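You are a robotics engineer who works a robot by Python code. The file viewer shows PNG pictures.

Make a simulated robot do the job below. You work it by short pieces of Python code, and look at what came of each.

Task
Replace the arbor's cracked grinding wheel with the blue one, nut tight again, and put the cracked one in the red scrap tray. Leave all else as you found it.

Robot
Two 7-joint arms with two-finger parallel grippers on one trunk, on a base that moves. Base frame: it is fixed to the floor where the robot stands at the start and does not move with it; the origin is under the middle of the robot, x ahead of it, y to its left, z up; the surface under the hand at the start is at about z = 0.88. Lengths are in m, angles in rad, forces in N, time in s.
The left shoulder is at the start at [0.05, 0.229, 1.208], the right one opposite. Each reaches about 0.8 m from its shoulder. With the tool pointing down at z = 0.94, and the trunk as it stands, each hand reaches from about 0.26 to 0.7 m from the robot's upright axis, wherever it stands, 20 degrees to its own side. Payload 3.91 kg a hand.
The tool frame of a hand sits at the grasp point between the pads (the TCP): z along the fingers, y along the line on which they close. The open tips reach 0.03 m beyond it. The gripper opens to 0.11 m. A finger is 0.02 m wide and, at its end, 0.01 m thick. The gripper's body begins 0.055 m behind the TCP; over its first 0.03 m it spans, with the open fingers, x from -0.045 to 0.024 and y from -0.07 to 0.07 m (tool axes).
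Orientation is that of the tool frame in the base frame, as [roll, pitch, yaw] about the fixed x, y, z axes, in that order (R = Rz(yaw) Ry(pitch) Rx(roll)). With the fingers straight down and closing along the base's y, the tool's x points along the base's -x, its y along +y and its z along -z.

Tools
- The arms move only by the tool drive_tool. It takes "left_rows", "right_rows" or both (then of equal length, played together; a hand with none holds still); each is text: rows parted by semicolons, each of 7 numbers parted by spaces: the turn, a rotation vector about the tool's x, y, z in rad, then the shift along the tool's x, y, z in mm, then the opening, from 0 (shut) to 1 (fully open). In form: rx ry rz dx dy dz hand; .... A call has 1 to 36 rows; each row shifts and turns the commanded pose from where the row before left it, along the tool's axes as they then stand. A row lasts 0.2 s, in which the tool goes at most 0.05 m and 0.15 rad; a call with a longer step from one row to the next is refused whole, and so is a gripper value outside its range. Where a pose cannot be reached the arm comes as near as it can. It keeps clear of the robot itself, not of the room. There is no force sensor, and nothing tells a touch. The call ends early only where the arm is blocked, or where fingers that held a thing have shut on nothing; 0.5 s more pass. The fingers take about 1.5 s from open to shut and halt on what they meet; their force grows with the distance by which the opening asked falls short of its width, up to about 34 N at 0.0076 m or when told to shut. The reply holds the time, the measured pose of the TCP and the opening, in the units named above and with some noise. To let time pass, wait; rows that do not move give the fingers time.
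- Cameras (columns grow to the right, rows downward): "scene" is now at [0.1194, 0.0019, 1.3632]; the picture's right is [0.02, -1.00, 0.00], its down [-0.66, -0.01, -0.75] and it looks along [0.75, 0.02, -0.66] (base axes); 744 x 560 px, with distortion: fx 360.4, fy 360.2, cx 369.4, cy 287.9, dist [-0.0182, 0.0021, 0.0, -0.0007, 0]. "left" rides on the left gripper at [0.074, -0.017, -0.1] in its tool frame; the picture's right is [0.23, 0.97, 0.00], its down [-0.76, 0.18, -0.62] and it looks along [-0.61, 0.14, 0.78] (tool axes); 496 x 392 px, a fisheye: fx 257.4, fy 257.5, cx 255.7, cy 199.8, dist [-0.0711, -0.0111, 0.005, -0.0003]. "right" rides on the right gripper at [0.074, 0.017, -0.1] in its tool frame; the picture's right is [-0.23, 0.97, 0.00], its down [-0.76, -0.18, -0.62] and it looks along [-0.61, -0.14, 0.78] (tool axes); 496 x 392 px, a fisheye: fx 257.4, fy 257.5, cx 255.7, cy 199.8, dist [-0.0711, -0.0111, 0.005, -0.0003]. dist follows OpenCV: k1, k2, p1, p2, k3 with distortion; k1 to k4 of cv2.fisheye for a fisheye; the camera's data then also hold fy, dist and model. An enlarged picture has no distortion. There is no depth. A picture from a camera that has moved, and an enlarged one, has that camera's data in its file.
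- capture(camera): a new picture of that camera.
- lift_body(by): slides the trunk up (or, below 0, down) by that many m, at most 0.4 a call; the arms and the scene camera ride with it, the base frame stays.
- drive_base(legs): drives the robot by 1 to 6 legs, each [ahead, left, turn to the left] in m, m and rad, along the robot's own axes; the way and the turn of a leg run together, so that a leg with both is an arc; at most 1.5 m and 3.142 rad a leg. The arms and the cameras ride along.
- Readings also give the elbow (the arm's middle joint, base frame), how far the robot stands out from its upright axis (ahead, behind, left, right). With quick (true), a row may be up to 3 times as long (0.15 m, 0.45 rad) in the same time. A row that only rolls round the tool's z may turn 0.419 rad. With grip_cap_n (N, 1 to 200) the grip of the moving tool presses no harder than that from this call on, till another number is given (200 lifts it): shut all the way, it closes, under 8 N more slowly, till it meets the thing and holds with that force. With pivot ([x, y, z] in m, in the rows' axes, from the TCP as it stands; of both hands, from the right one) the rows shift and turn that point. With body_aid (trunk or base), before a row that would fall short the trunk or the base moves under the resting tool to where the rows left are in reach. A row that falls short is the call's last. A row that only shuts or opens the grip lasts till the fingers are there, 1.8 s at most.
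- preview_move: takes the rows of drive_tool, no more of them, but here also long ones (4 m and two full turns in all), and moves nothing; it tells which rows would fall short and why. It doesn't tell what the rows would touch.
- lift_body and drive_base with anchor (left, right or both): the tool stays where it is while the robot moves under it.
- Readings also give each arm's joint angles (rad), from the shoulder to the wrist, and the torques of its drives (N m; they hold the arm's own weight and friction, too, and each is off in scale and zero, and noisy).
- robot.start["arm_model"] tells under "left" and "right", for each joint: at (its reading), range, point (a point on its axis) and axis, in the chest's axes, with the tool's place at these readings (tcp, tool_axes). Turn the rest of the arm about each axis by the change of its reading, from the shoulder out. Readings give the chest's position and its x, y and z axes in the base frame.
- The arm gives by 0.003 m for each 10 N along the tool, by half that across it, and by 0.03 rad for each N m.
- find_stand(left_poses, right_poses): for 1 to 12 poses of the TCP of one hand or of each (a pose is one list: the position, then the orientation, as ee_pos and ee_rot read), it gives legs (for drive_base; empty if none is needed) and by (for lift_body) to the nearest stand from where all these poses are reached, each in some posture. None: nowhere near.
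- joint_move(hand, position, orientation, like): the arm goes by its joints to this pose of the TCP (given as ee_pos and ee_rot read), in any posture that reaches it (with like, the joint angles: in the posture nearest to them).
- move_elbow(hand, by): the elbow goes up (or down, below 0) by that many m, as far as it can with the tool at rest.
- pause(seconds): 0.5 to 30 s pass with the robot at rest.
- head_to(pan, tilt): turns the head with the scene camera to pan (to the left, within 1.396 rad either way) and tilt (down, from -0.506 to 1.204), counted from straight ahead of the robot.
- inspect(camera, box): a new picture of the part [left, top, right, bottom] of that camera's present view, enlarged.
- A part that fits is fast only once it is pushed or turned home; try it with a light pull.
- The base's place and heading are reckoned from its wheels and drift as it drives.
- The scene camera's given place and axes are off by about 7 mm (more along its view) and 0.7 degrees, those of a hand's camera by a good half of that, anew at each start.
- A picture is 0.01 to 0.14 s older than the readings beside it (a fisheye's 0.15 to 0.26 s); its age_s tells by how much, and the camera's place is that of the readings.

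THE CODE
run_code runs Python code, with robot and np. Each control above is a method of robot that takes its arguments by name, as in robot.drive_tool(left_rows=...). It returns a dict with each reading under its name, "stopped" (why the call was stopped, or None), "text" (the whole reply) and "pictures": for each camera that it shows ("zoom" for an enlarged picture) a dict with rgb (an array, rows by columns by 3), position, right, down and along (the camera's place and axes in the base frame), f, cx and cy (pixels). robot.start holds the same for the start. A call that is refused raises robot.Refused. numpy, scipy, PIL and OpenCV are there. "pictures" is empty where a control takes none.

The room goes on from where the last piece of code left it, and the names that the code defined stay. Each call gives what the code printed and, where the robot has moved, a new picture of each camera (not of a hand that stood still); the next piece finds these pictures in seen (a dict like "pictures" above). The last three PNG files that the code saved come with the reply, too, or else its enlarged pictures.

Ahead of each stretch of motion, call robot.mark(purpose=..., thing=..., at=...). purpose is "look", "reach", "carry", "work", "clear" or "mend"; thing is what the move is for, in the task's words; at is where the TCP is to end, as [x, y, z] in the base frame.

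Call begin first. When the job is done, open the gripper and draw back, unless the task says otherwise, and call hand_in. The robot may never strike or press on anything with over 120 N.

Request:
begin()

```text
The code runs in /workdir/runs/start0.
time_s: 0.0
left_ee_pos: [0.3578, 0.4115, 1.1189]
left_ee_rot: [3.141, 0.001, -3.141]
left_finger_gap: 0.11
left_joint angles: [-0.059, 1.934, 0.15, 1.967, 1.939, -1.508, 0.422]
left_joint torques: [5.19, 8.71, 5.9, -1.48, -0.04, -0.1, 0.08]
left_elbow: [0.0772, 0.5184, 1.3216]
right_ee_pos: [0.4155, 0.0194, 1.0921]
right_ee_rot: [-3.141, -0.001, -3.142]
right_finger_gap: 0.11
right_joint angles: [1.642, 0.199, -1.426, 1.627, -1.491, 1.724, -1.703]
right_joint torques: [12.75, -1.15, 6.59, 0.71, -0.07, 0.08, 0.03]
right_elbow: [0.3562, -0.2708, 1.2331]
trunk travel left (down, up): [-0.428, 0.075]
robot x, y, heading: [0.0012, 0.0011, 0.002]
stands out: [0.461, 0.295, 0.587, 0.326]
chest position: [-0.0003, 0.001, 1.2076]
chest axes: [[1.0, 0.0, 0.0], [0.0, 1.0, 0.0], [0.0, 0.0, 1.0]]
head pan, tilt: [0.021, 0.724]
at 0 s; pictures: scene, right, left
```

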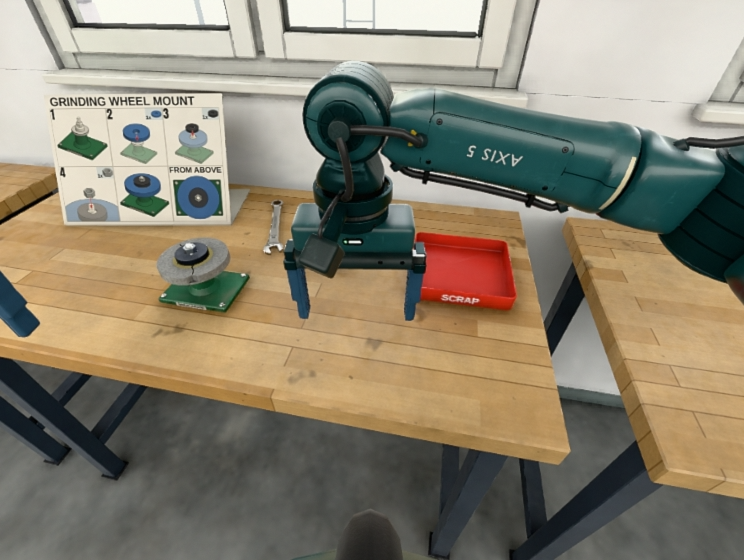

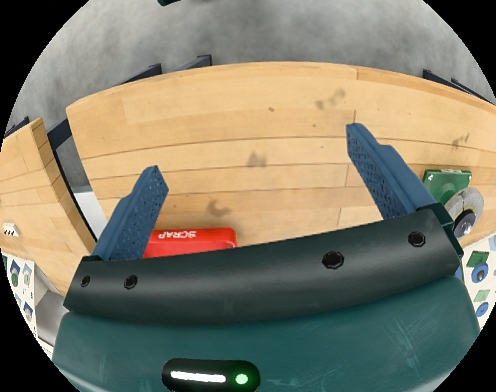

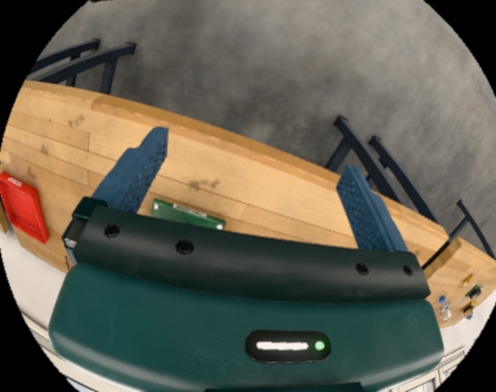

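```python
from PIL import Image
def save(p,name): Image.fromarray(p['rgb']).save(name)
r=robot.inspect(camera="scene",box=[40,85,240,235]); save(r['pictures']['zoom'],'a.png'); print(r['text'])
r=robot.inspect(camera="scene",box=[140,220,270,320]); save(r['pictures']['zoom'],'b.png'); zarb=r['pictures']['zoom']
r=robot.inspect(camera="scene",box=[230,180,360,280]); save(r['pictures']['zoom'],'c.png'); zwr=r['pictures']['zoom']
print({k:v for k,v in zarb.items() if k!='rgb'}, zarb['rgb'].shape)
print(robot.start.keys()); print(robot.start['arm_model'])
```

```text
3.62 times; it has an f, cx and cy of its own
{'position': array([0.1194, 0.0019, 1.3632]), 'right': array([ 0.021 , -0.9998,  0.    ]), 'down': array([-0.6622, -0.0139, -0.7492]), 'along': array([ 0.749 ,  0.0157, -0.6623]), 'f': 2019.9, 'cx': 1297.7, 'cy': 383.1, 'age_s': 0.077} (564, 744, 3)
dict_keys(['stopped', 'text', 'time_s', 'left_ee_pos', 'left_ee_rot', 'left_finger_gap', 'left_joint angles', 'left_joint torques', 'left_elbow', 'right_ee_pos', 'right_ee_rot', 'right_finger_gap', 'right_joint angles', 'right_joint torques', 'right_elbow', 'trunk travel left (down, up)', 'robot x, y, heading', 'stands out', 'chest position', 'chest axes', 'head pan, tilt', 'pictures', 'arm_model'])
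{'left': {'at': [-0.05986, 1.93435, 0.15027, 1.96664, 1.93854, -1.50814, 0.42307], 'range': [[-1.15192, 2.96706], [-0.40143, 2.56563], [-2.56563, 2.56563], [0.03491, 2.51327], [-2.86234, 2.86234], [-2.00713, 2.00713], [-3.00197, 3.00197]], 'point': [[0.05, 0.1646, 0.0], [0.05, 0.229, 0.0], [0.052, 0.3159, 0.033], [0.0765, 0.5177, 0.1116], [0.1719, 0.4952, 0.1128], [0.3576, 0.4117, 0.1], [0.3576, 0.4117, 0.045]], 'axis': [[0.0, -1.0, 0.0], [0.9982, 0.0, -0.0598], [-0.0213, -0.9346, -0.3549], [0.0941, 0.3516, -0.9314], [-0.9102, 0.4095, 0.0626], [-0.4102, -0.912, 0.0003], [0.0001, 0.0002, 1.0]], 'slides': [False, False, False, False, False, False, False], 'tcp': [0.3576, 0.4116, -0.09], 'tool_axes': [[-1.0, -0.0003, 0.0001], [-0.0003, 1.0, -0.0002], [-0.0001, -0.0002, -1.0]]}, 'right': {'at': [1.64201, 0.19914, -1.42646, 1.62612, -1.49121, 1.72456, -1.70396], 'range': [[-1.15192, 2.96706], [-0.40143, 2.56563], [-2.56563, 2.56563], [0.03491, 2.51327], [-2.86234, 2.86234], [-2.00713, 2.00713], [-3.00197, 3.00197]], 'point': [[0.05, -0.1646, 0.0], [0.05, -0.229, 0.0], [0.1409, -0.2474, 0.0065], [0.3568, -0.271, 0.0248], [0.3891, -0.1798, 0.0411], [0.4158, 0.02, 0.0724], [0.4158, 0.02, 0.0174]], 'axis': [[0.0, -1.0, 0.0], [0.0711, 0.0, -0.9975], [0.9777, -0.1979, 0.0697], [-0.0988, -0.1411, 0.9851], [0.1308, 0.9795, 0.1534], [-0.9912, 0.1323, 0.0003], [-0.0002, 0.0003, -1.0]], 'slides': [False, False, False, False, False, False, False], 'tcp': [0.4157, 0.0201, -0.1176], 'tool_axes': [[-1.0, -0.0005, 0.0002], [-0.0005, 1.0, 0.0003], [-0.0002, 0.0003, -1.0]]}}
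at 0 s; pictures: a.png, b.png, c.png
```

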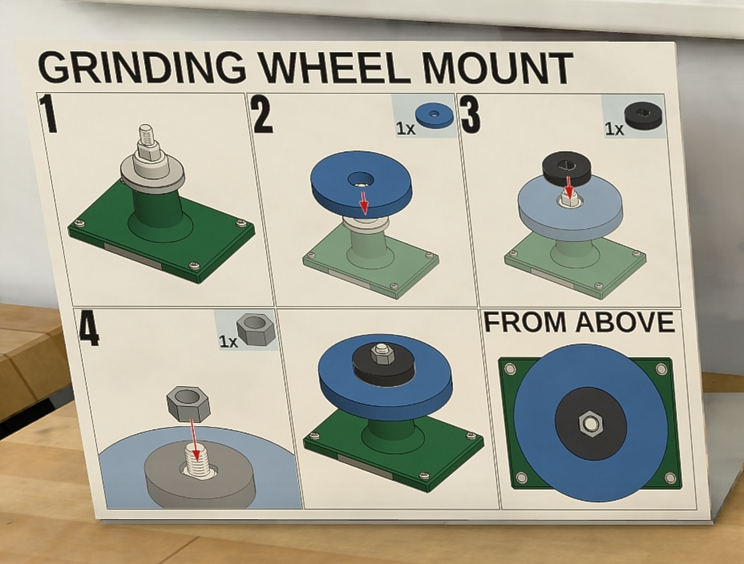

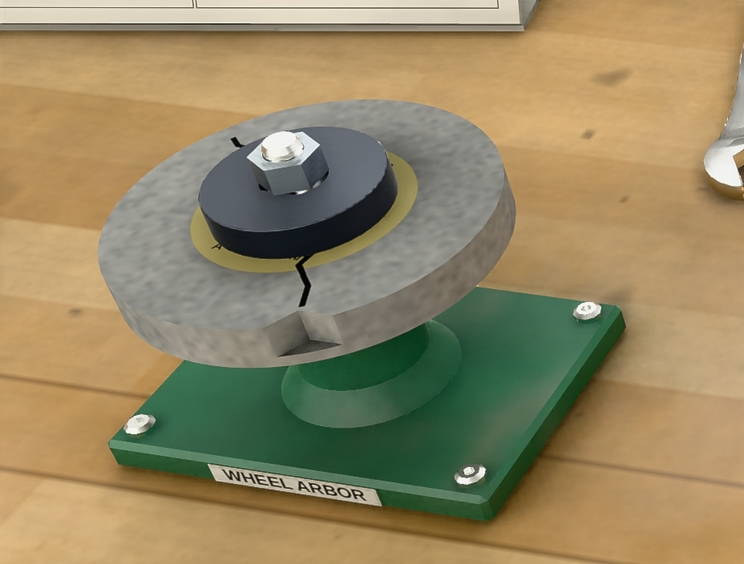

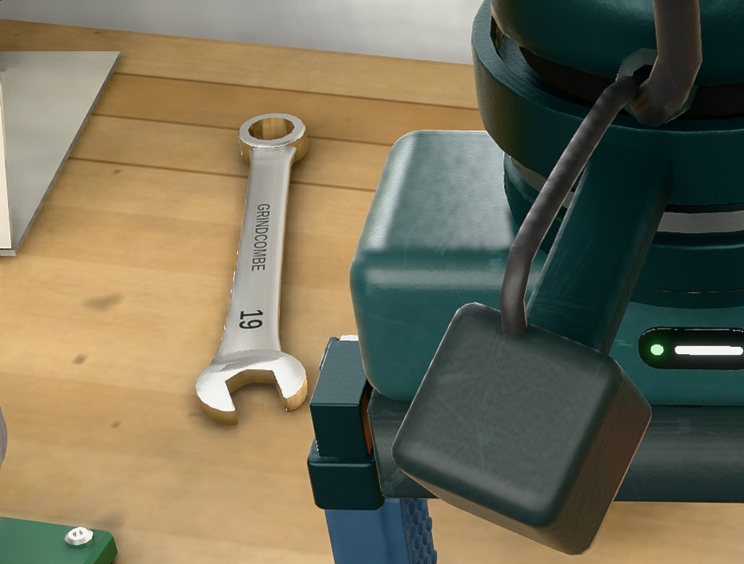

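```python
r=robot.inspect(camera="scene",box=[50,105,150,170]); save(r['pictures']['zoom'],'a.png'); print(r['text'])
r=robot.inspect(camera="scene",box=[135,105,235,170]); save(r['pictures']['zoom'],'b.png')
r=robot.inspect(camera="scene",box=[162,230,222,275]); save(r['pictures']['zoom'],'c.png'); znut=r['pictures']['zoom']; print(r['text'])
```

```text
7.20 times; it has an f, cx and cy of its own
12.24 times; it has an f, cx and cy of its own
at 0 s; pictures: a.png, b.png, c.png
```

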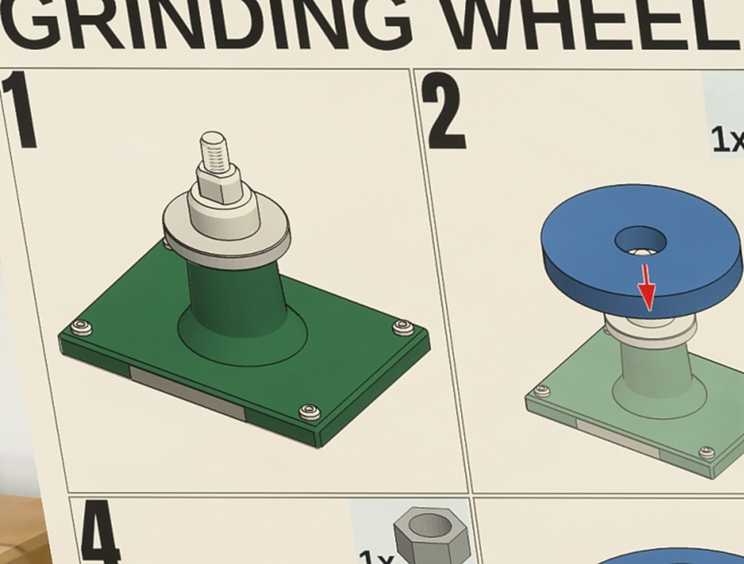

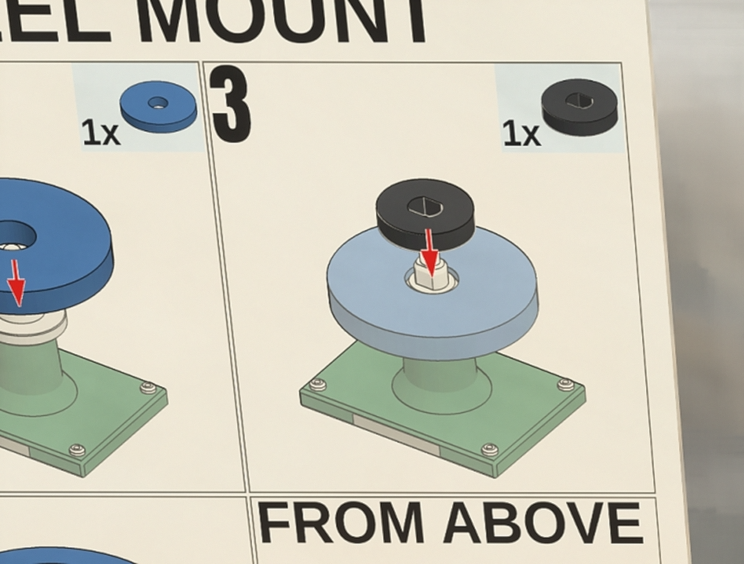

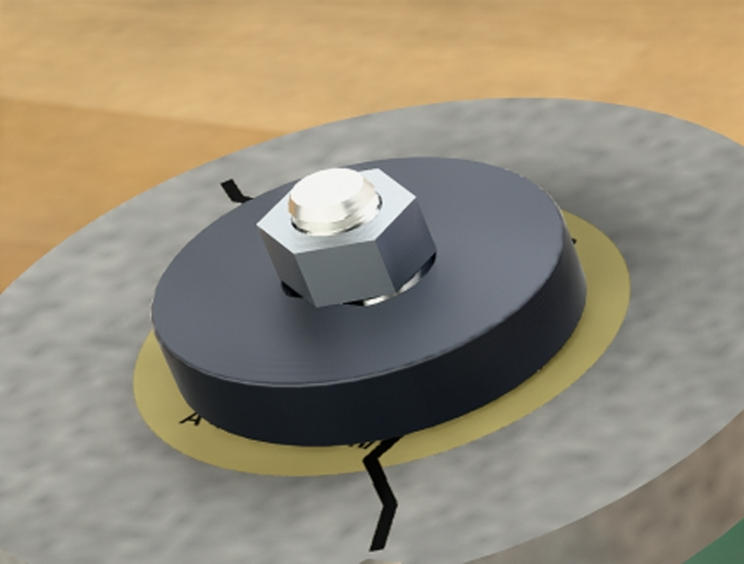

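```python
import cv2
from scipy.spatial.transform import Rotation as Rot
def ray(p,u,v):
    x=(u-p['cx'])/p['f']; y=(v-p['cy'])/p.get('fy',p['f'])
    if 'dist' in p and p['dist'] is not None:
        K=np.array([[p['f'],0,p['cx']],[0,p.get('fy',p['f']),p['cy']],[0,0,1.]])
        pt=np.array([[[u,v]]],float)
        if 'fish' in str(p.get('model','')):
            x,y=cv2.fisheye.undistortPoints(pt,K,np.array(p['dist'],float))[0,0]
        else: x,y=cv2.undistortPoints(pt,K,np.array(p['dist'],float))[0,0]
    d=np.array(p['along'])+x*np.array(p['right'])+y*np.array(p['down'])
    return d/np.linalg.norm(d)
def hit(p,u,v,z):
    d=ray(p,u,v); o=np.array(p['position']); return o+d*(z-o[2])/d[2]
def proj(p,X):
    X=np.atleast_2d(np.array(X,float))-np.array(p['position'])
    c=np.stack([X@np.array(p['right']),X@np.array(p['down']),X@np.array(p['along'])],1)
    K=np.array([[p['f'],0,p['cx']],[0,p.get('fy',p['f']),p['cy']],[0,0,1.]])
    if 'dist' in p and p['dist'] is not None:
        if 'fish' in str(p.get('model','')):
            return cv2.fisheye.projectPoints(c[None],np.zeros(3),np.zeros(3),K,np.array(p['dist'],float))[0][0]
        return cv2.projectPoints(c,np.zeros(3),np.zeros(3),K,np.array(p['dist'],float))[0][:,0]
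    return (c/c[:,2:]@K.T)[:,:2]
np.set_printoptions(precision=4,suppress=True)
S0=robot.start['pictures']['scene']
print({k:v for k,v in S0.items() if k!='rgb'})
print({k:v for k,v in robot.start['pictures']['left'].items() if k!='rgb'})
for n,(u,v) in dict(bl=(118,465),br=(490,521),tr=(626,326)).items(): print(n,hit(zarb,u,v,0.88))
for n,(u,v) in dict(s1=(139,423),s2=(470,472),s3=(587,309)).items(): print(n,hit(zarb,u,v,0.892))
for n,(u,v) in dict(ring=(272,128),jaw=(255,385),t1=(222,412),t2=(297,395)).items(): print(n,hit(zwr,u,v,0.888))
for n,(u,v) in dict(tray1=(514,309),tray2=(420,299),tray3=(507,250),tabc=(570,450),tabl=(0,340),tabb=(520,212)).items(): print(n,hit(S0,u,v,0.88))
for z in [0.95,0.96,0.97,0.98,0.99]:
    P=np.array([hit(znut,u,v,z) for u,v in [(257,226),(293,253),(375,238),(416,197),(380,169)]])
    print(z,(P[0]+P[3])/2,np.linalg.norm(P[0]-P[3]),np.linalg.norm(P[1]-P[4]))
```

```text
{'position': array([0.1194, 0.0019, 1.3632]), 'right': array([ 0.021 , -0.9998,  0.    ]), 'down': array([-0.6622, -0.0139, -0.7492]), 'along': array([ 0.749 ,  0.0157, -0.6623]), 'f': 360.4, 'cx': 369.4, 'cy': 287.9, 'fy': 360.2, 'dist': array([-0.0182,  0.0021,  0.    , -0.0007,  0.    ]), 'model': 'radial', 'age_s': 0.077}
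{'position': array([0.2841, 0.3939, 1.2176]), 'right': array([-0.2268,  0.974 , -0.0006]), 'down': array([0.7615, 0.1778, 0.6232]), 'along': array([ 0.6071,  0.1409, -0.782 ]), 'f': 257.4, 'cx': 255.7, 'cy': 199.8, 'fy': 257.5, 'dist': array([-0.0711, -0.0111,  0.005 , -0.0003]), 'model': 'fisheye', 'age_s': 0.228}
bl [0.6146 0.4198 0.88  ]
br [0.5904 0.2827 0.88  ]
tr [0.6928 0.2646 0.88  ]
s1 [0.6232 0.4118 0.892 ]
s2 [0.6014 0.2898 0.892 ]
s3 [0.6879 0.275  0.892 ]
ring [1.0032 0.272  0.888 ]
jaw [0.7891 0.2331 0.888 ]
t1 [0.7704 0.2422 0.888 ]
t2 [0.7826 0.2147 0.888 ]
tray1 [ 0.6109 -0.2634  0.88  ]
tray2 [ 0.6351 -0.0864  0.88  ]
tray3 [ 0.8046 -0.3013  0.88  ]
tabc [ 0.341  -0.2645  0.88  ]
tabl [0.5134 0.6615 0.88  ]
tabb [ 0.9808 -0.383   0.88  ]
0.95 [0.7033 0.3743 0.95  ] 0.024186642988861064 0.024263736982455347
0.96 [0.6892 0.3652 0.96  ] 0.023601293448956385 0.02367652166342222
0.97 [0.6751 0.3562 0.97  ] 0.02301594390905186 0.023089306344388643
0.98 [0.6609 0.3472 0.98  ] 0.022430594369147048 0.02250209102535551
0.99 [0.6468 0.3382 0.99  ] 0.02184524482924237 0.021914875706322143
at 0 s; pictures: none, as the robot has not moved
```

```python
last=robot.start
def pose(h,r=None):
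    r=r or last
    return np.array(r[h+'_ee_pos'],float), Rot.from_euler('xyz',r[h+'_ee_rot']).as_matrix()
def fmt(rows): return '; '.join(' '.join('%.5f'%x for x in r) for r in rows)
def rows_from(poses,grips):
    out=[]
    for (p0,R0),(p1,R1),g in zip(poses[:-1],poses[1:],grips):
        out.append(list(Rot.from_matrix(R0.T@R1).as_rotvec())+list(R0.T@(p1-p0)*1000)+[g])
    return out
def interp(a,b,ds=0.045,da=0.14,nmin=1,ease=False):
    rv=Rot.from_matrix(a[1].T@b[1]).as_rotvec()
    k=1.5 if ease else 1
    n=max(nmin,int(np.ceil(k*np.linalg.norm(b[0]-a[0])/ds)),int(np.ceil(k*np.linalg.norm(rv)/da)))
    ts=np.arange(1,n+1)/n
    if ease: ts=ts*ts*(3-2*ts)
    return [(a[0]+(b[0]-a[0])*t,a[1]@Rot.from_rotvec(rv*t).as_matrix()) for t in ts]
a=pose('right'); b=(np.array([0.36,-0.33,1.11]),a[1])
P=[a]+interp(a,b,ease=True)
rows=fmt(rows_from(P,[1]*len(P)))
print(robot.preview_move(right_rows=rows))
robot.mark(purpose="look",thing="blue wheel",at=list(b[0]))
last=robot.drive_tool(right_rows=rows); print(last['text'])
```

```text
{'stopped': None, 'text': 'every row is in reach', 'every row is in reach': '', 'pictures': {}}
time_s: 2.8
left_ee_pos: [0.3578, 0.4115, 1.119]
left_ee_rot: [3.141, 0.001, -3.141]
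left_finger_gap: 0.11
left_joint angles: [-0.059, 1.934, 0.15, 1.967, 1.939, -1.508, 0.422]
left_joint torques: [4.67, 9.1, 5.93, -1.24, -0.05, -0.09, 0.08]
left_elbow: [0.0772, 0.5184, 1.3216]
right_ee_pos: [0.3598, -0.3305, 1.108]
right_ee_rot: [3.14, -0.001, -3.14]
right_finger_gap: 0.11
right_joint angles: [1.59, 1.319, -1.278, 2.101, -1.403, 1.834, -2.337]
right_joint torques: [6.83, -1.79, 6.06, 0.42, -0.19, 0.14, 0.11]
right_elbow: [0.148, -0.5242, 1.2183]
right joints allow a turn about the tool's z of: [5.236, -0.524]
trunk travel left (down, up): [-0.428, 0.075]
robot x, y, heading: [0.0012, 0.0011, 0.002]
stands out: [0.408, 0.295, 0.588, 0.59]
chest position: [-0.0003, 0.001, 1.2077]
chest axes: [[1.0, 0.0, 0.0], [0.0, 1.0, 0.0], [0.0, 0.0, 1.0]]
head pan, tilt: [0.021, 0.724]
at 3 s; pictures: scene, right
```

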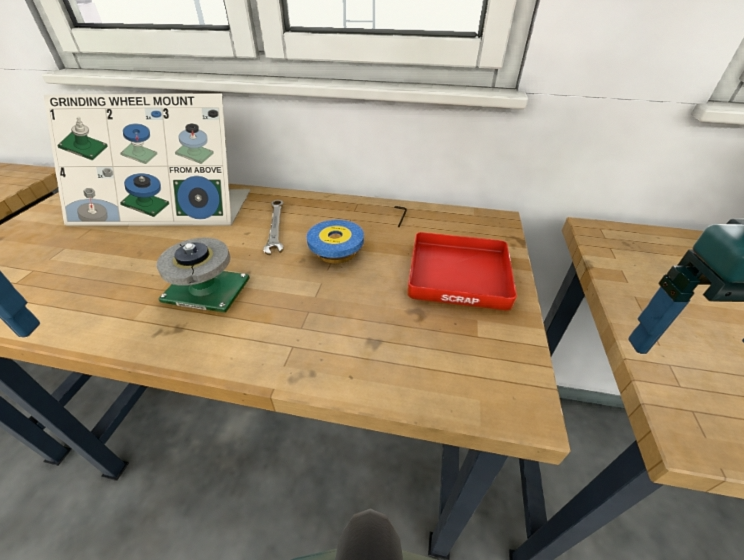

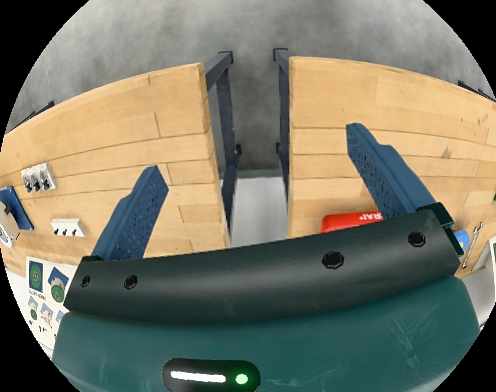

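```python
S1=seen['scene']
def zoom(cam,box,name=None):
    p=robot.inspect(camera=cam,box=[int(round(b)) for b in box])['pictures']['zoom']
    if name: save(p,name)
    return p
zblue=zoom('scene',[290,205,382,274],'a.png')
zring=zoom('scene',[255,192,300,226],'b.png')
zjaw=zoom('scene',[252,228,297,262],'c.png')
```

```text
at 3 s; pictures: a.png, b.png, c.png
```

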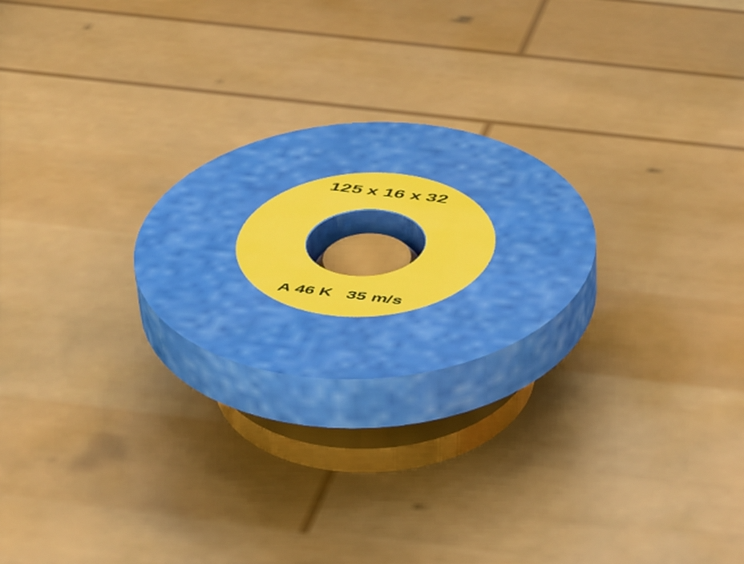

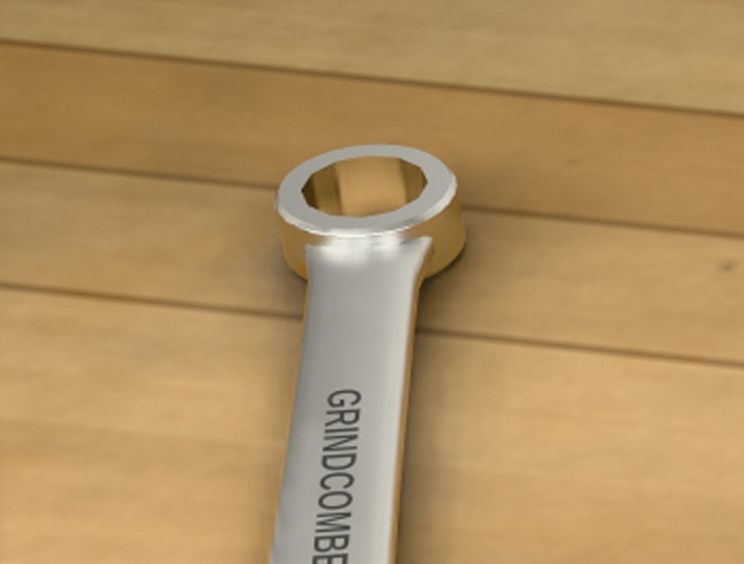

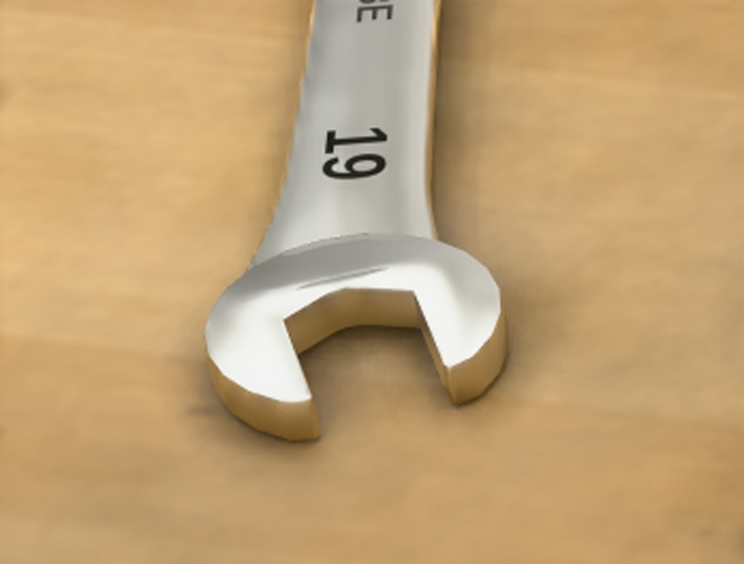

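```python
from scipy.optimize import least_squares
from scipy import ndimage as ndi
def circ(c,r,ang,n=None):
    c=np.array(c,float)
    if n is None: e1,e2=np.array([1.,0,0]),np.array([0,1.,0])
    else:
        n=np.array(n)/np.linalg.norm(n); e1=np.array([1.,0,0]); e1=e1-n*(e1@n); e1/=np.linalg.norm(e1); e2=np.cross(n,e1)
    return c+r*(np.cos(ang)[:,None]*e1+np.sin(ang)[:,None]*e2)
def fitc(p,pts,r=None,z=None,xy=None,z0=0.95):
    # horizontal circle; fix r or z
    def un(x):
        return (x[0],x[1],z if z is not None else x[2], r if r is not None else x[-1])
    def f(x):
        cx,cy,zz,rr=un(x)
        H=np.array([hit(p,u,v,zz) for u,v in pts]); return (np.hypot(H[:,0]-cx,H[:,1]-cy)-rr)*1000
    H=np.array([hit(p,u,v,z or z0) for u,v in pts]); m=H.mean(0)
    x0=[m[0],m[1]]+([z0] if z is None else [])+([np.linalg.norm(H-m,axis=1).mean()] if r is None else [])
    s=least_squares(f,x0,loss='soft_l1',f_scale=0.2)
    return np.array(un(s.x)),np.sqrt(np.mean(s.fun**2))
def edges_along(p,X,w=5,sig=1.0,minc=3):
    uv=proj(p,X); t=np.gradient(uv,axis=0); t/=np.linalg.norm(t,axis=1)[:,None]; nrm=np.stack([t[:,1],-t[:,0]],1)
    im=ndi.gaussian_filter(p['rgb'].astype(float),(sig,sig,0)); s=np.arange(-w,w+.01,.25); out=[]
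    for q,n in zip(uv,nrm):
        L=q+s[:,None]*n
        if L.min()<1 or L[:,0].max()>im.shape[1]-2 or L[:,1].max()>im.shape[0]-2: continue
        v=np.stack([ndi.map_coordinates(im[...,k],[L[:,1],L[:,0]],order=1) for k in range(3)],1)
        g=ndi.gaussian_filter1d(np.linalg.norm(np.gradient(v,axis=0),axis=1)*4,2); i=g.argmax()
        if g[i]>minc and 0<i<len(s)-1: out.append(L[i])
    return np.array(out)
def refc(p,pts,r=None,z=None,arc=(0,360),w=4):
    c,e=fitc(p,pts,r,z)
    for _ in range(2):
        E=edges_along(p,circ(c[:3],c[3],np.radians(np.linspace(*arc,90))),w=w); c,e=fitc(p,E,r,z)
    return c,e
def overlay(p,curves,name,pts=(),sc=1):
    im=p['rgb'].copy()
    if sc!=1: im=cv2.resize(im,None,fx=sc,fy=sc,interpolation=cv2.INTER_CUBIC)
    cols=[(255,0,0),(0,255,0),(255,0,255),(0,255,255),(255,128,0)]
    for i,X in enumerate(curves):
        uv=(proj(p,X)+.5)*sc-.5; cv2.polylines(im,[np.round(uv*16).astype(np.int32)],False,cols[i%5],1,cv2.LINE_AA,4)
    for X in pts:
        uv=(proj(p,X)[0]+.5)*sc-.5; cv2.drawMarker(im,tuple(int(round(k)) for k in uv),(255,0,0),cv2.MARKER_CROSS,10,1)
    Image.fromarray(im).save(name)
A=np.linspace(0,2*np.pi,121)
cb,e=refc(zblue,[(135,257),(367,122),(596,235),(365,379),(200,160),(530,158),(200,346),(540,325)],r=0.0625); print('blue',cb,e)
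cb2,e=refc(zblue,[(306,244),(366,209),(426,240),(366,276)],z=cb[2]); print('bore',cb2,e)
cb3,e=refc(zblue,[(236,247),(366,172),(495,240),(366,317)],z=cb[2]); print('label',cb3,e)
cg,e=refc(zarb,[(99,243),(370,99),(503,165),(200,327),(200,135),(440,255),(130,190),(460,112)],r=0.0625); print('grey',cg,e)
print('standbase',fitc(zblue,[(222,415),(280,456),(375,472),(470,450),(530,400)],z=0.88))
for z in [0.972,0.974,0.976,0.978,0.98]:
    print('flange',refc(znut,[(153,310),(420,157),(563,220),(280,385),(450,345),(230,215)],z=z))
overlay(zblue,[circ(cb[:3],cb[3],A),circ(cb[:3]-[0,0,.016],cb[3],A),circ([cb[0],cb[1],.88],.045,A)],'a.png')
overlay(zarb,[circ(cg[:3],cg[3],A),circ(cg[:3]-[0,0,.016],cg[3],A)],'b.png')
for n,(u,v) in dict(f1=(440,548),f2=(115,470),f3=(55,455),f4=(520,552)).items(): print(n,hit(S1,u,v,0.0))
```

```text
blue [0.7832 0.0905 0.9303 0.0625] 0.2613986397627083
bore [0.7835 0.0904 0.9303 0.0162] 0.09959701681811678
label [0.7836 0.0904 0.9303 0.0352] 0.15221310445064035
grey [0.6456 0.3374 0.9693 0.0625] 0.34746423173211
standbase (array([0.7933, 0.0915, 0.88  , 0.0461]), np.float64(0.23822821866500296))
flange (array([0.6576, 0.3451, 0.972 , 0.0295]), np.float64(0.2911597444375106))
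flange (array([0.6548, 0.3434, 0.974 , 0.0294]), np.float64(0.2906316209625433))
flange (array([0.6521, 0.3416, 0.976 , 0.0292]), np.float64(0.28913548010206885))
flange (array([0.6493, 0.3399, 0.978 , 0.0291]), np.float64(0.2876393506455084))
flange (array([0.6466, 0.3381, 0.98  , 0.0289]), np.float64(0.2857891557345377))
f1 [ 0.4241 -0.2154  0.    ]
f2 [0.6348 0.9436 0.    ]
f3 [0.6816 1.2024 0.    ]
f4 [ 0.4171 -0.466   0.    ]
at 3 s; pictures: a.png, b.png
```

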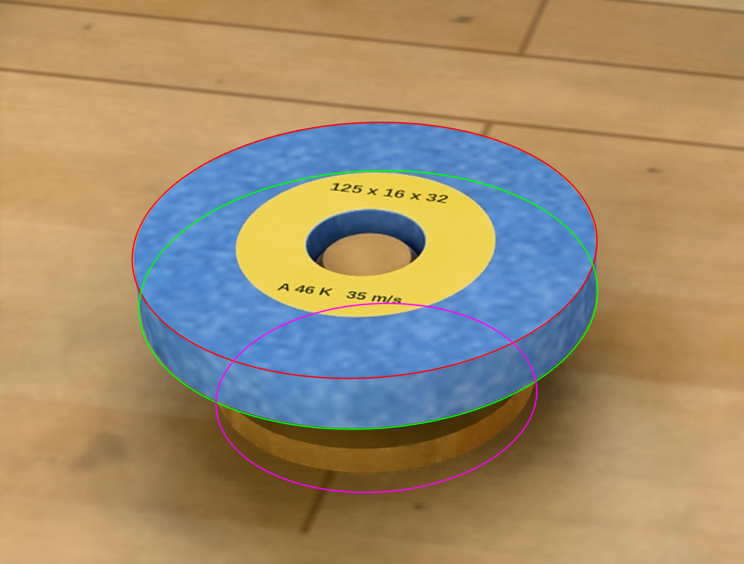

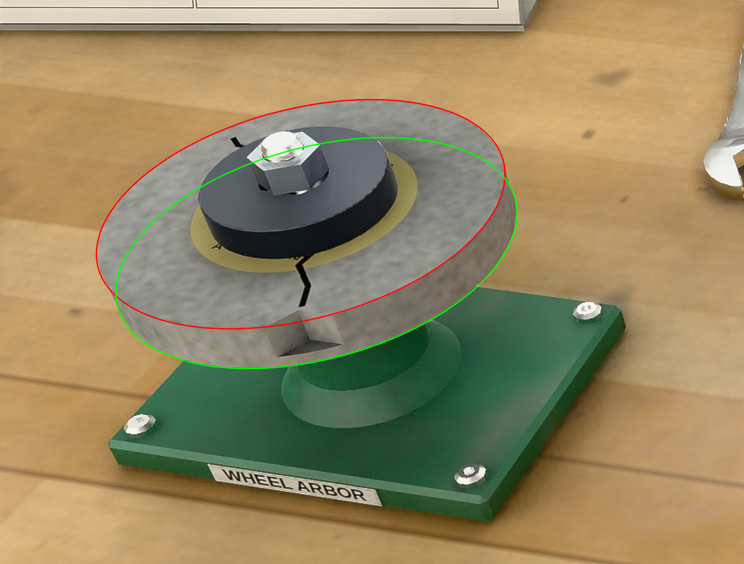

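```python
z1=zoom('scene',[250,400,560,560],'a.png')
ztray=zoom('scene',[395,220,530,320],'b.png')
im=cv2.resize(S0['rgb'][170:340,260:450],None,fx=4,fy=4,interpolation=cv2.INTER_CUBIC); Image.fromarray(im).save('c.png')
dn=[np.pi,0,np.pi]
print(robot.find_stand(left_poses=[[0.91,0.255,0.91]+dn,[0.65,0.34,1.01]+dn]))
print(robot.find_stand(right_poses=[[0.91,0.255,0.91]+dn,[0.65,0.34,1.01]+dn]))
R0=robot.start['pictures']['right']
for z in [0.05,0.2,0.3]: print(hit(R0,165,3,z))
```

```text
{'stopped': None, 'text': 'legs: [[0.225, 0.075, 0.0], [0.0, 0.0, -0.524]]\nby: -0.1', 'legs': [[0.225, 0.075, 0.0], [0.0, 0.0, -0.524]], 'by': -0.1, 'pictures': {}}
{'stopped': None, 'text': 'legs: [[0.225, 0.3, 0.0], [0.0, 0.0, 1.047]]\nby: 0.0', 'legs': [[0.225, 0.3, 0.0], [0.0, 0.0, 1.047]], 'by': 0.0, 'pictures': {}}
[ 0.0537 -0.3083  0.05  ]
[ 0.0917 -0.2629  0.2   ]
[ 0.1171 -0.2327  0.3   ]
at 3 s; pictures: scene, a.png, b.png, c.png
```

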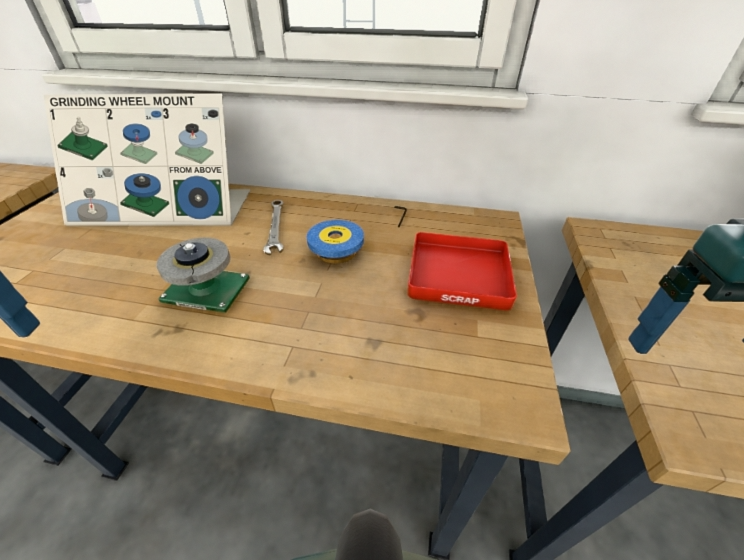

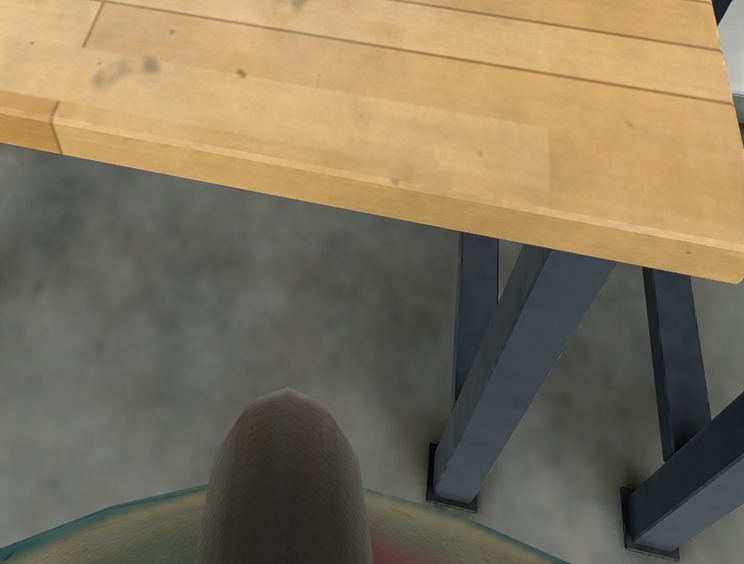

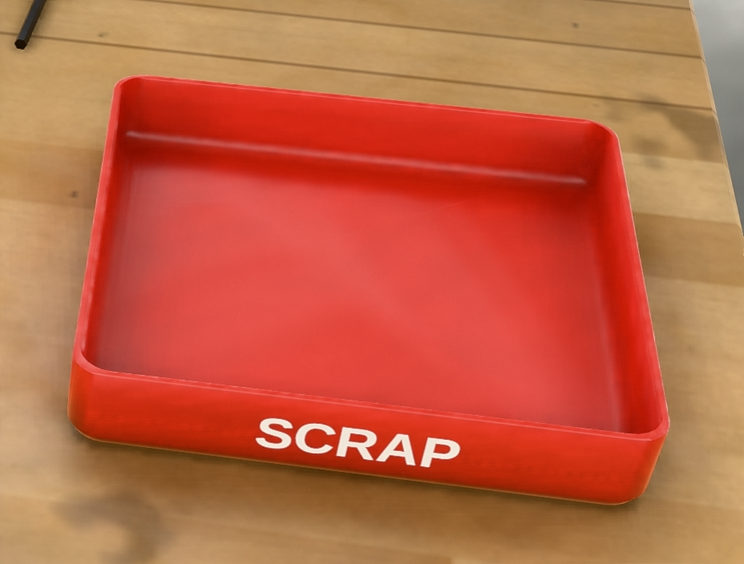

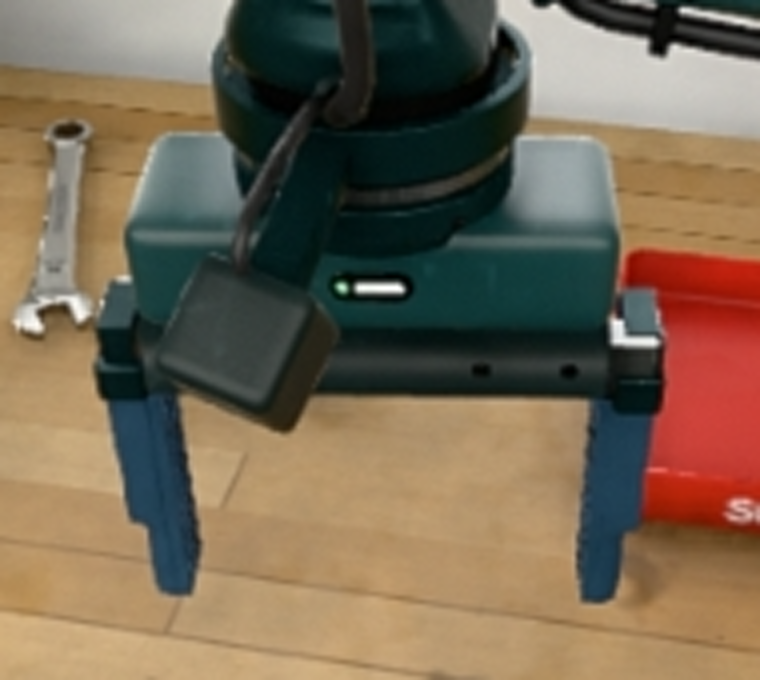

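```python
robot.mark(purpose="look",thing="bench edge before the arbor",at=list(pose('left')[0]))
last=robot.head_to(pan=0.0,tilt=1.15); print(last['text'])
S2=last['pictures']['scene']; print({k:v for k,v in S2.items() if k!='rgb'})
```

```text
time_s: 4.1
left_ee_pos: [0.3578, 0.4115, 1.1189]
left_ee_rot: [3.141, 0.001, -3.141]
left_finger_gap: 0.11
left_joint angles: [-0.059, 1.934, 0.15, 1.967, 1.939, -1.508, 0.422]
left_joint torques: [5.13, 8.69, 5.92, -1.4, -0.02, -0.09, 0.09]
left_elbow: [0.0765, 0.5178, 1.3175]
right_ee_pos: [0.36, -0.33, 1.1081]
right_ee_rot: [-3.141, -0.001, -3.142]
right_finger_gap: 0.11
right_joint angles: [1.59, 1.316, -1.279, 2.101, -1.405, 1.836, -2.334]
right_joint torques: [6.76, -1.79, 5.95, 0.31, -0.08, 0.05, 0.06]
right_elbow: [0.148, -0.5242, 1.2183]
trunk travel left (down, up): [-0.428, 0.075]
robot x, y, heading: [0.0012, 0.0011, 0.002]
stands out: [0.408, 0.295, 0.588, 0.589]
chest position: [-0.0003, 0.001, 1.2077]
chest axes: [[1.0, 0.0, 0.0], [0.0, 1.0, 0.0], [0.0, 0.0, 1.0]]
head pan, tilt: [0.0, 1.15]
Traceback (most recent call last):
  File "code8", line 4, in <module>
    S2=last['pictures']['scene']; print({k:v for k,v in S2.items() if k!='rgb'})
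       ~~~~~~~~~~~~~~~~^^^^^^^^^
KeyError: 'scene'
at 4 s; pictures: scene
```

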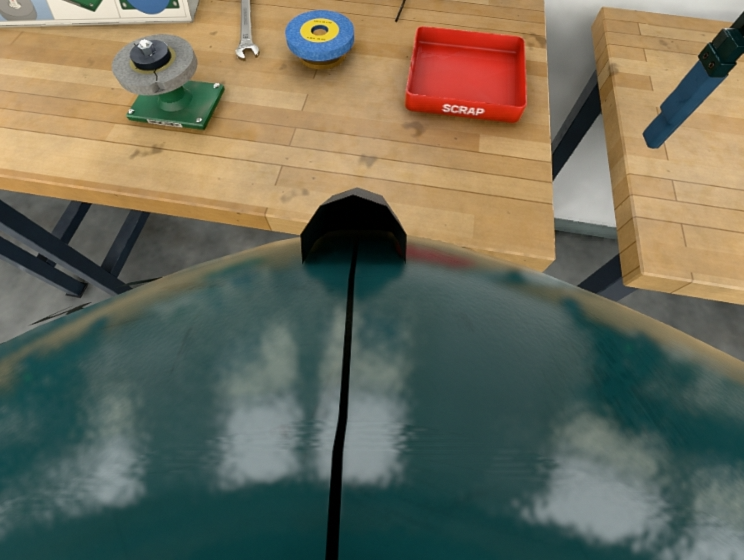

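```python
S2=seen['scene']; print({k:v for k,v in S2.items() if k!='rgb'})
def tri(obs):
    Am=np.zeros((3,3)); b=np.zeros(3)
    for p,u,v in obs:
        d=ray(p,u,v); M=np.eye(3)-np.outer(d,d); Am+=M; b+=M@np.array(p['position'])
    X=np.linalg.solve(Am,b)
    return X,[round(float(np.linalg.norm(np.cross(X-p['position'],ray(p,u,v))))*1000,2) for p,u,v in obs]
print('chest',tri([(S1,368,549),(S2,356,232)]))
print('cable',tri([(S1,370,509),(S2,357,188)]))
print('corner',hit(S2,555,262,.88),hit(S1,570,450,.88),hit(S2,0,172,.88))
AM=robot.start['arm_model']
def fk(h,q,full=False):
    m=AM[h]; R=np.eye(3); t=np.zeros(3); pts=[];axs=[]
    for i in range(7):
        p=np.array(m['point'][i]); a=np.array(m['axis'][i]); a=a/np.linalg.norm(a)
        pts.append(R@p+t); axs.append(R@a)
        Ri=Rot.from_rotvec(a*(q[i]-m['at'][i])).as_matrix()
        t=t+R@(p-Ri@p); R=R@Ri
    P=R@np.array(m['tcp'])+t; Rt=R@np.array(m['tool_axes']).T
    return (P,Rt,np.array(pts),np.array(axs)) if full else (P,Rt)
def jac(h,q):
    P,Rt,pts,axs=fk(h,q,True)
    return np.vstack([np.cross(axs,P-pts).T,axs.T]),P,Rt,pts
def chest(r=None):
    r=r or last
    return np.array(r['chest position']),np.array(r['chest axes']).T
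def ik(h,p,R,q0,ch=None,it=80):
    c,C=ch or chest(); p=C.T@(np.array(p)-c); R=C.T@R; q=np.array(q0,float); rg=np.array(AM[h]['range'])
    for _ in range(it):
        J,P,Rt,pts=jac(h,q); e=np.r_[p-P,0.3*Rot.from_matrix(R@Rt.T).as_rotvec()]; J=J*np.r_[1,1,1,.3,.3,.3][:,None]
        if np.linalg.norm(e)<1e-5: break
        dq=J.T@np.linalg.solve(J@J.T+1e-4*np.eye(6),e); dq*=min(1,.3/np.abs(dq).max()); q=np.clip(q+dq,rg[:,0]+.05,rg[:,1]-.05)
    return q,np.linalg.norm(e),C@pts[3]+c
print(fk('right',last['right_joint angles'])[0]+chest()[0],last['right_ee_pos'])
def Rz(a): return Rot.from_euler('z',a).as_matrix()
def Rdown(az): # fingers down, tool x toward azimuth az (deg)
    a=np.radians(az); x=np.array([np.cos(a),np.sin(a),0]); z=np.array([0,0,-1.]); return np.stack([x,np.cross(z,x),z],1)
def Rside(az,pitch=0,up=1): # fingers toward azimuth az, pitched down; tool y up (up=1) or down
    a=np.radians(az); t=np.radians(pitch); z=np.array([np.cos(a)*np.cos(t),np.sin(a)*np.cos(t),-np.sin(t)])
    y=up*np.array([np.cos(a)*np.sin(t),np.sin(a)*np.sin(t),np.cos(t)]); return np.stack([np.cross(y,z),y,z],1)
def track(h,q,targets,ch):
    c,C=ch; P,R=fk(h,q); cur=(C@P+c,C@R)
    for n,p,R in targets:
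        for s in interp(cur,(np.array(p),R),ds=.04,da=.2): q,e,el=ik(h,s[0],s[1],q,ch,30)
        cur=(np.array(p),R); print('  ',n,np.round(q,2),round(e,4),np.round(el,2))
    return q
for st in [(0.24,0.27,-20,1.2077),(0.23,0.25,-20,1.16)]:
    ch=(np.array([st[0],st[1],st[3]]),Rz(np.radians(st[2]))); print(st)
    track('left',last['left_joint angles'],[('pick',[.91,.255,.912],Rdown(190)),('use',[.65,.47,1.01],Rdown(270)),('use2',[.56,.43,1.01],Rdown(315))],ch)
    track('right',last['right_joint angles'],[('nut',[.65,.34,1.01],Rdown(230)),('side',[.61,.30,.96],Rside(45,0,1)),('tray',[.66,-.18,.96],Rside(-10,25,1)),('blue',[.72,.08,.94],Rside(10,12,1))],ch)
    track('right',last['right_joint angles'],[('nut',[.65,.34,1.01],Rdown(230)),('side',[.61,.30,.96],Rside(45,0,-1)),('tray',[.66,-.18,.96],Rside(-10,25,-1)),('blue',[.72,.08,.94],Rside(10,12,-1))],ch)
```

```text
{'position': array([ 0.0922, -0.0001,  1.3303]), 'right': array([-0.0005, -1.    ,  0.    ]), 'down': array([-0.9126,  0.0004, -0.4088]), 'along': array([ 0.4088, -0.0002, -0.9126]), 'f': 360.4, 'cx': 369.4, 'cy': 287.9, 'fy': 360.2, 'dist': array([-0.0182,  0.0021,  0.    , -0.0007,  0.    ]), 'model': 'radial', 'age_s': 0.091}
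chest (array([0.1439, 0.003 , 1.2506]), [0.36, 0.36])
cable (array([0.1505, 0.0026, 1.26  ]), [0.31, 0.31])
corner [ 0.3342 -0.2644  0.88  ] [ 0.341  -0.2647  0.88  ] [0.5017 0.6023 0.88  ]
[ 0.3598 -0.3282  1.1069] [0.36, -0.33, 1.1081]
(0.24, 0.27, -20, 1.2077)
   pick [-1.1   2.52  0.7   1.01  2.28 -1.    0.91] 0.2495 [0.65 0.55 1.31]
   use [-0.31  2.15  0.03  2.3   1.81 -0.98  2.68] 0.0 [0.52 0.69 1.36]
   use2 [-0.3   2.52 -0.17  2.46  2.59 -0.21  2.95] 0.1439 [0.52 0.61 1.44]
   nut [ 1.52 -0.35 -1.54  1.14 -1.64  1.6  -2.83] 0.0229 [0.52 0.06 1.19]
   side [ 0.19  0.22 -1.04  1.91 -2.72  0.24 -1.7 ] 0.0 [ 0.26 -0.03  0.91]
   tray [ 0.13  0.57 -0.15  1.94 -2.72  0.81 -1.36] 0.0 [ 0.2  -0.14  0.95]
   blue [ 0.03 -0.1  -0.32  1.85 -2.81  0.59 -1.97] 0.0002 [0.25 0.06 0.9 ]
   nut [ 1.52 -0.35 -1.54  1.14 -1.64  1.6  -2.83] 0.0229 [0.52 0.06 1.19]
   side [ 1.88 -0.35 -2.52  2.09 -2.81  1.77 -1.58] 0.3355 [0.51 0.05 1.28]
   tray [ 1.25  1.15 -1.74  1.98 -2.81  0.69 -2.95] 0.1646 [ 0.24 -0.27  1.16]
   blue [ 1.16  0.59 -1.83  2.03 -2.81  1.   -2.95] 0.2691 [ 0.38 -0.19  1.1 ]
(0.23, 0.25, -20, 1.16)
   pick [-1.1   2.52  0.74  0.96  2.27 -1.12  0.86] 0.2112 [0.64 0.53 1.26]
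   use [-0.09  1.92  0.08  2.25  1.83 -1.34  2.6 ] 0.0 [0.48 0.71 1.26]
   use2 [-0.04  2.52 -0.18  2.46  2.44 -0.54  2.95] 0.0996 [0.45 0.61 1.41]
   nut [ 1.65 -0.35 -1.52  1.02 -1.52  1.62 -2.88] 0.0721 [0.51 0.04 1.18]
   side [ 0.22  0.11 -1.02  1.96 -2.81  0.4  -1.62] 0.0 [ 0.27 -0.03  0.86]
   tray [ 0.23  0.49 -0.13  2.02 -2.75  1.01 -1.37] 0.0 [ 0.23 -0.14  0.9 ]
   blue [ 0.03 -0.35 -0.21  1.91 -2.81  0.77 -2.18] 0.0134 [0.26 0.11 0.87]
   nut [ 1.65 -0.35 -1.52  1.02 -1.52  1.62 -2.88] 0.0721 [0.51 0.04 1.18]
   side [ 2.06 -0.35 -2.52  2.15 -2.81  1.72 -1.6 ] 0.3262 [0.48 0.04 1.28]
   tray [ 1.62  1.11 -2.04  2.04 -2.81  0.73 -2.95] 0.1118 [ 0.25 -0.29  1.16]
   blue [ 1.39  0.5  -1.96  2.03 -2.81  1.06 -2.87] 0.2211 [ 0.41 -0.2   1.1 ]
at 4 s; pictures: none, as the robot has not moved
```

```python
from scipy.optimize import minimize
def ikb(h,p,R,q0,ch=None,free7=False,wq=0.003):
    c,C=ch or chest(); p=C.T@(np.array(p)-c); R=C.T@R; rg=np.array(AM[h]['range']); mid=rg.mean(1); hw=(rg[:,1]-rg[:,0])/2
    def f(q):
        P,Rt=fk(h,q); er=np.cross(Rt[:,2],R[:,2]) if free7 else Rot.from_matrix(R@Rt.T).as_rotvec()
        if free7: er=R[:,2]-Rt[:,2]
        return np.r_[p-P,.3*er,wq*((q-mid)/hw)**3]
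    s=least_squares(f,np.clip(q0,rg[:,0]+.06,rg[:,1]-.06),bounds=(rg[:,0]+.05,rg[:,1]-.05),max_nfev=60)
    q=s.x; return q,np.linalg.norm(s.fun[:6]),C@fk(h,q,True)[2][3]+c,np.min(hw-np.abs(q-mid))
qL=np.array([1.2,.6,1.2,1.5,1.5,-1.5,0]); qL=np.array(last['left_joint angles']); qR=np.array([1.5,.4,-1.3,1.6,-1.4,1.6,-1.])
for st in [(0.235,0.27,-20,1.2077),(0.235,0.27,-10,1.2077),(0.245,0.33,-10,1.2077),(0.225,0.22,-10,1.2077),(0.245,0.33,-20,1.2077)]:
    ch=(np.array([st[0],st[1],st[3]]),Rz(np.radians(st[2]))); print(st)
    for h,q0,n,p,R,f7 in [('left',qL,'pick',[.90,.253,.912],Rdown(190),0),('left',[1.3,.2,-1.3,.6,-1.5,1.5,0],'pick',[.90,.253,.912],Rdown(190),1),('left',qL,'use',[.65,.47,1.01],Rdown(270),1),('left',qL,'nut',[.65,.34,1.01],Rdown(270),1),
       ('right',qR,'nut',[.65,.34,1.01],Rdown(230),1),('right',qR,'use',[.62,.21,1.01],Rdown(230),1),('right',qR,'side',[.615,.295,.96],Rside(55,0,1),1),('right',qR,'tray',[.68,-.16,.96],Rside(-20,25,1),1),('right',qR,'blue',[.72,.08,.94],Rside(10,12,1),1)]:
        q,e,el,m=ikb(h,p,R,q0,ch,f7); print('  ',h,n,np.round(q,2),round(e,4),np.round(el,2),round(m,2))
```

```text
(0.235, 0.27, -20, 1.2077)
   left pick [-1.1   2.52  0.64  1.52  2.04 -0.82  1.11] 0.1269 [0.64 0.55 1.31] 0.05
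   left pick [ 1.41  0.29 -1.63  0.65 -1.58  1.38 -0.47] 0.0 [0.66 0.43 1.16] 0.62
   left use [-0.38  1.95  0.19  2.28  1.71 -1.18 -0.17] 0.0 [0.52 0.72 1.31] 0.23
   left nut [-0.89  2.35  0.73  2.18  1.81 -1.07  0.51] 0.0 [0.61 0.6  1.34] 0.21
   right nut [ 1.55 -0.35 -1.57  1.18 -1.59  1.55 -0.42] 0.0102 [0.51 0.06 1.2 ] 0.05
   right use [ 1.73  0.03 -1.76  1.62 -1.42  1.38 -0.35] 0.0 [ 0.5  -0.06  1.25] 0.43
   right side [ 0.33  0.26 -1.06  1.83 -1.87  0.27 -0.51] 0.0 [ 0.28 -0.06  0.92] 0.66
   right tray [ 0.17  0.02  0.18  1.9  -2.81  0.94 -1.83] 0.0371 [0.27 0.   0.91] 0.05
   right blue [ 0.04 -0.11 -0.31  1.83 -2.81  0.59 -0.63] 0.0001 [0.25 0.07 0.9 ] 0.06
(0.235, 0.27, -10, 1.2077)
   left pick [-1.1   2.52  0.77  1.63  1.94 -0.8   1.12] 0.195 [0.59 0.61 1.31] 0.05
   left pick [ 1.39 -0.14 -1.53  0.14 -1.66  1.38 -1.4 ] 0.0163 [0.61 0.37 1.15] 0.1
   left use [-0.76  2.22  0.56  2.15  1.82 -1.08  0.46] 0.0 [0.51 0.7  1.34] 0.35
   left nut [-1.1   2.52  0.99  2.02  1.8  -1.16  0.85] 0.0006 [0.59 0.61 1.32] 0.05
   right nut [ 1.68 -0.18 -1.72  1.32 -1.42  1.44 -0.42] 0.0 [0.55 0.06 1.24] 0.22
   right use [ 1.75  0.24 -1.79  1.79 -1.43  1.37 -0.29] 0.0 [ 0.53 -0.07  1.26] 0.64
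   right side [ 0.09  0.28 -0.79  1.95 -1.99  0.36 -0.54] 0.0 [ 0.27 -0.04  0.91] 0.56
   right tray [ 0.15 -0.22  0.55  2.04 -2.81  1.02 -1.66] 0.0278 [0.32 0.08 0.91] 0.05
   right blue [-0.07 -0.11 -0.13  1.97 -2.79  0.61 -0.65] 0.0001 [0.25 0.07 0.9 ] 0.07
(0.245, 0.33, -10, 1.2077)
   left pick [-1.1   2.52  0.82  1.7   1.9  -0.78  1.21] 0.2283 [0.6  0.67 1.31] 0.05
   left pick [ 1.39 -0.23 -1.54  0.14 -1.67  1.36 -1.52] 0.0298 [0.61 0.41 1.16] 0.1
   left use [-0.9   2.36  0.74  2.15  1.82 -1.07  0.53] 0.0 [0.56 0.72 1.34] 0.2
   left nut [-1.1   2.52  1.06  2.08  1.8  -1.13  1.39] 0.0465 [0.6  0.67 1.32] 0.05
   right nut [ 1.72  0.01 -1.76  1.55 -1.41  1.39 -0.36] 0.0 [0.56 0.06 1.25] 0.42
   right use [ 1.75  0.44 -1.8   1.92 -1.46  1.38 -0.33] 0.0 [ 0.52 -0.07  1.26] 0.59
   right side [ 0.38  0.68 -1.12  2.03  0.4   0.    0.44] 0.0 [ 0.32 -0.1   0.98] 0.48
   right tray [ 0.07  0.16  0.4   1.97 -2.81  0.98 -1.15] 0.0022 [0.28 0.03 0.91] 0.05
   right blue [-0.07  0.04 -0.03  1.99 -2.58  0.63 -0.61] 0.0001 [0.25 0.09 0.9 ] 0.28
(0.225, 0.22, -10, 1.2077)
   left pick [-1.1   2.52  0.72  1.57  1.98 -0.81  1.02] 0.1714 [0.58 0.56 1.31] 0.05
   left pick [ 1.39 -0.06 -1.53  0.14 -1.65  1.39 -1.36] 0.01 [0.61 0.35 1.15] 0.11
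   left use [-0.65  2.11  0.42  2.1   1.81 -1.11  0.43] 0.0 [0.47 0.68 1.33] 0.41
   left nut [-0.97  2.43  0.81  2.05  1.85 -1.09  0.57] 0.0001 [0.55 0.59 1.33] 0.14
   right nut [ 1.56 -0.35 -1.58  1.07 -1.58  1.56 -1.04] 0.0013 [0.54 0.06 1.2 ] 0.05
   right use [ 1.74  0.08 -1.77  1.64 -1.42  1.38 -0.34] 0.0 [ 0.54 -0.07  1.25] 0.48
   right side [ 0.1   0.12 -0.82  1.85 -2.15  0.38 -0.56] 0.0 [ 0.28 -0.04  0.9 ] 0.52
   right tray [ 1.96  0.78 -2.52  2.07 -2.81  1.13 -1.94] 0.0558 [ 0.41 -0.26  1.28] 0.05
   right blue [-0.09 -0.35 -0.11  1.91 -2.81  0.6  -1.34] 0.0043 [0.25 0.09 0.92] 0.05
(0.245, 0.33, -20, 1.2077)
   left pick [-1.1   2.52  0.72  1.59  1.98 -0.81  1.22] 0.1592 [0.65 0.61 1.31] 0.05
   left pick [ 1.4   0.07 -1.59  0.4  -1.61  1.4  -0.72] 0.0002 [0.66 0.42 1.15] 0.36
   left use [-0.66  2.14  0.48  2.3   1.75 -1.09  0.24] 0.0 [0.57 0.73 1.34] 0.21
   left nut [-1.02  2.51  0.91  2.1   1.82 -1.1   0.59] 0.0001 [0.64 0.61 1.33] 0.05
   right nut [ 1.69 -0.2  -1.72  1.36 -1.42  1.43 -0.39] 0.0 [0.52 0.07 1.24] 0.2
   right use [ 1.75  0.22 -1.79  1.75 -1.43  1.37 -0.29] 0.0 [ 0.48 -0.05  1.26] 0.62
   right side [ 0.55  0.53 -1.26  1.91 -0.97  0.08 -0.36] 0.0 [ 0.31 -0.08  0.97] 0.6
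   right tray [ 0.2   0.28  0.08  1.84 -2.81  0.91 -1.57] 0.0102 [ 0.26 -0.01  0.92] 0.05
   right blue [ 0.07  0.04 -0.23  1.85 -2.6   0.61 -0.6 ] 0.0001 [0.25 0.08 0.9 ] 0.26
at 4 s; pictures: none, as the robot has not moved
```

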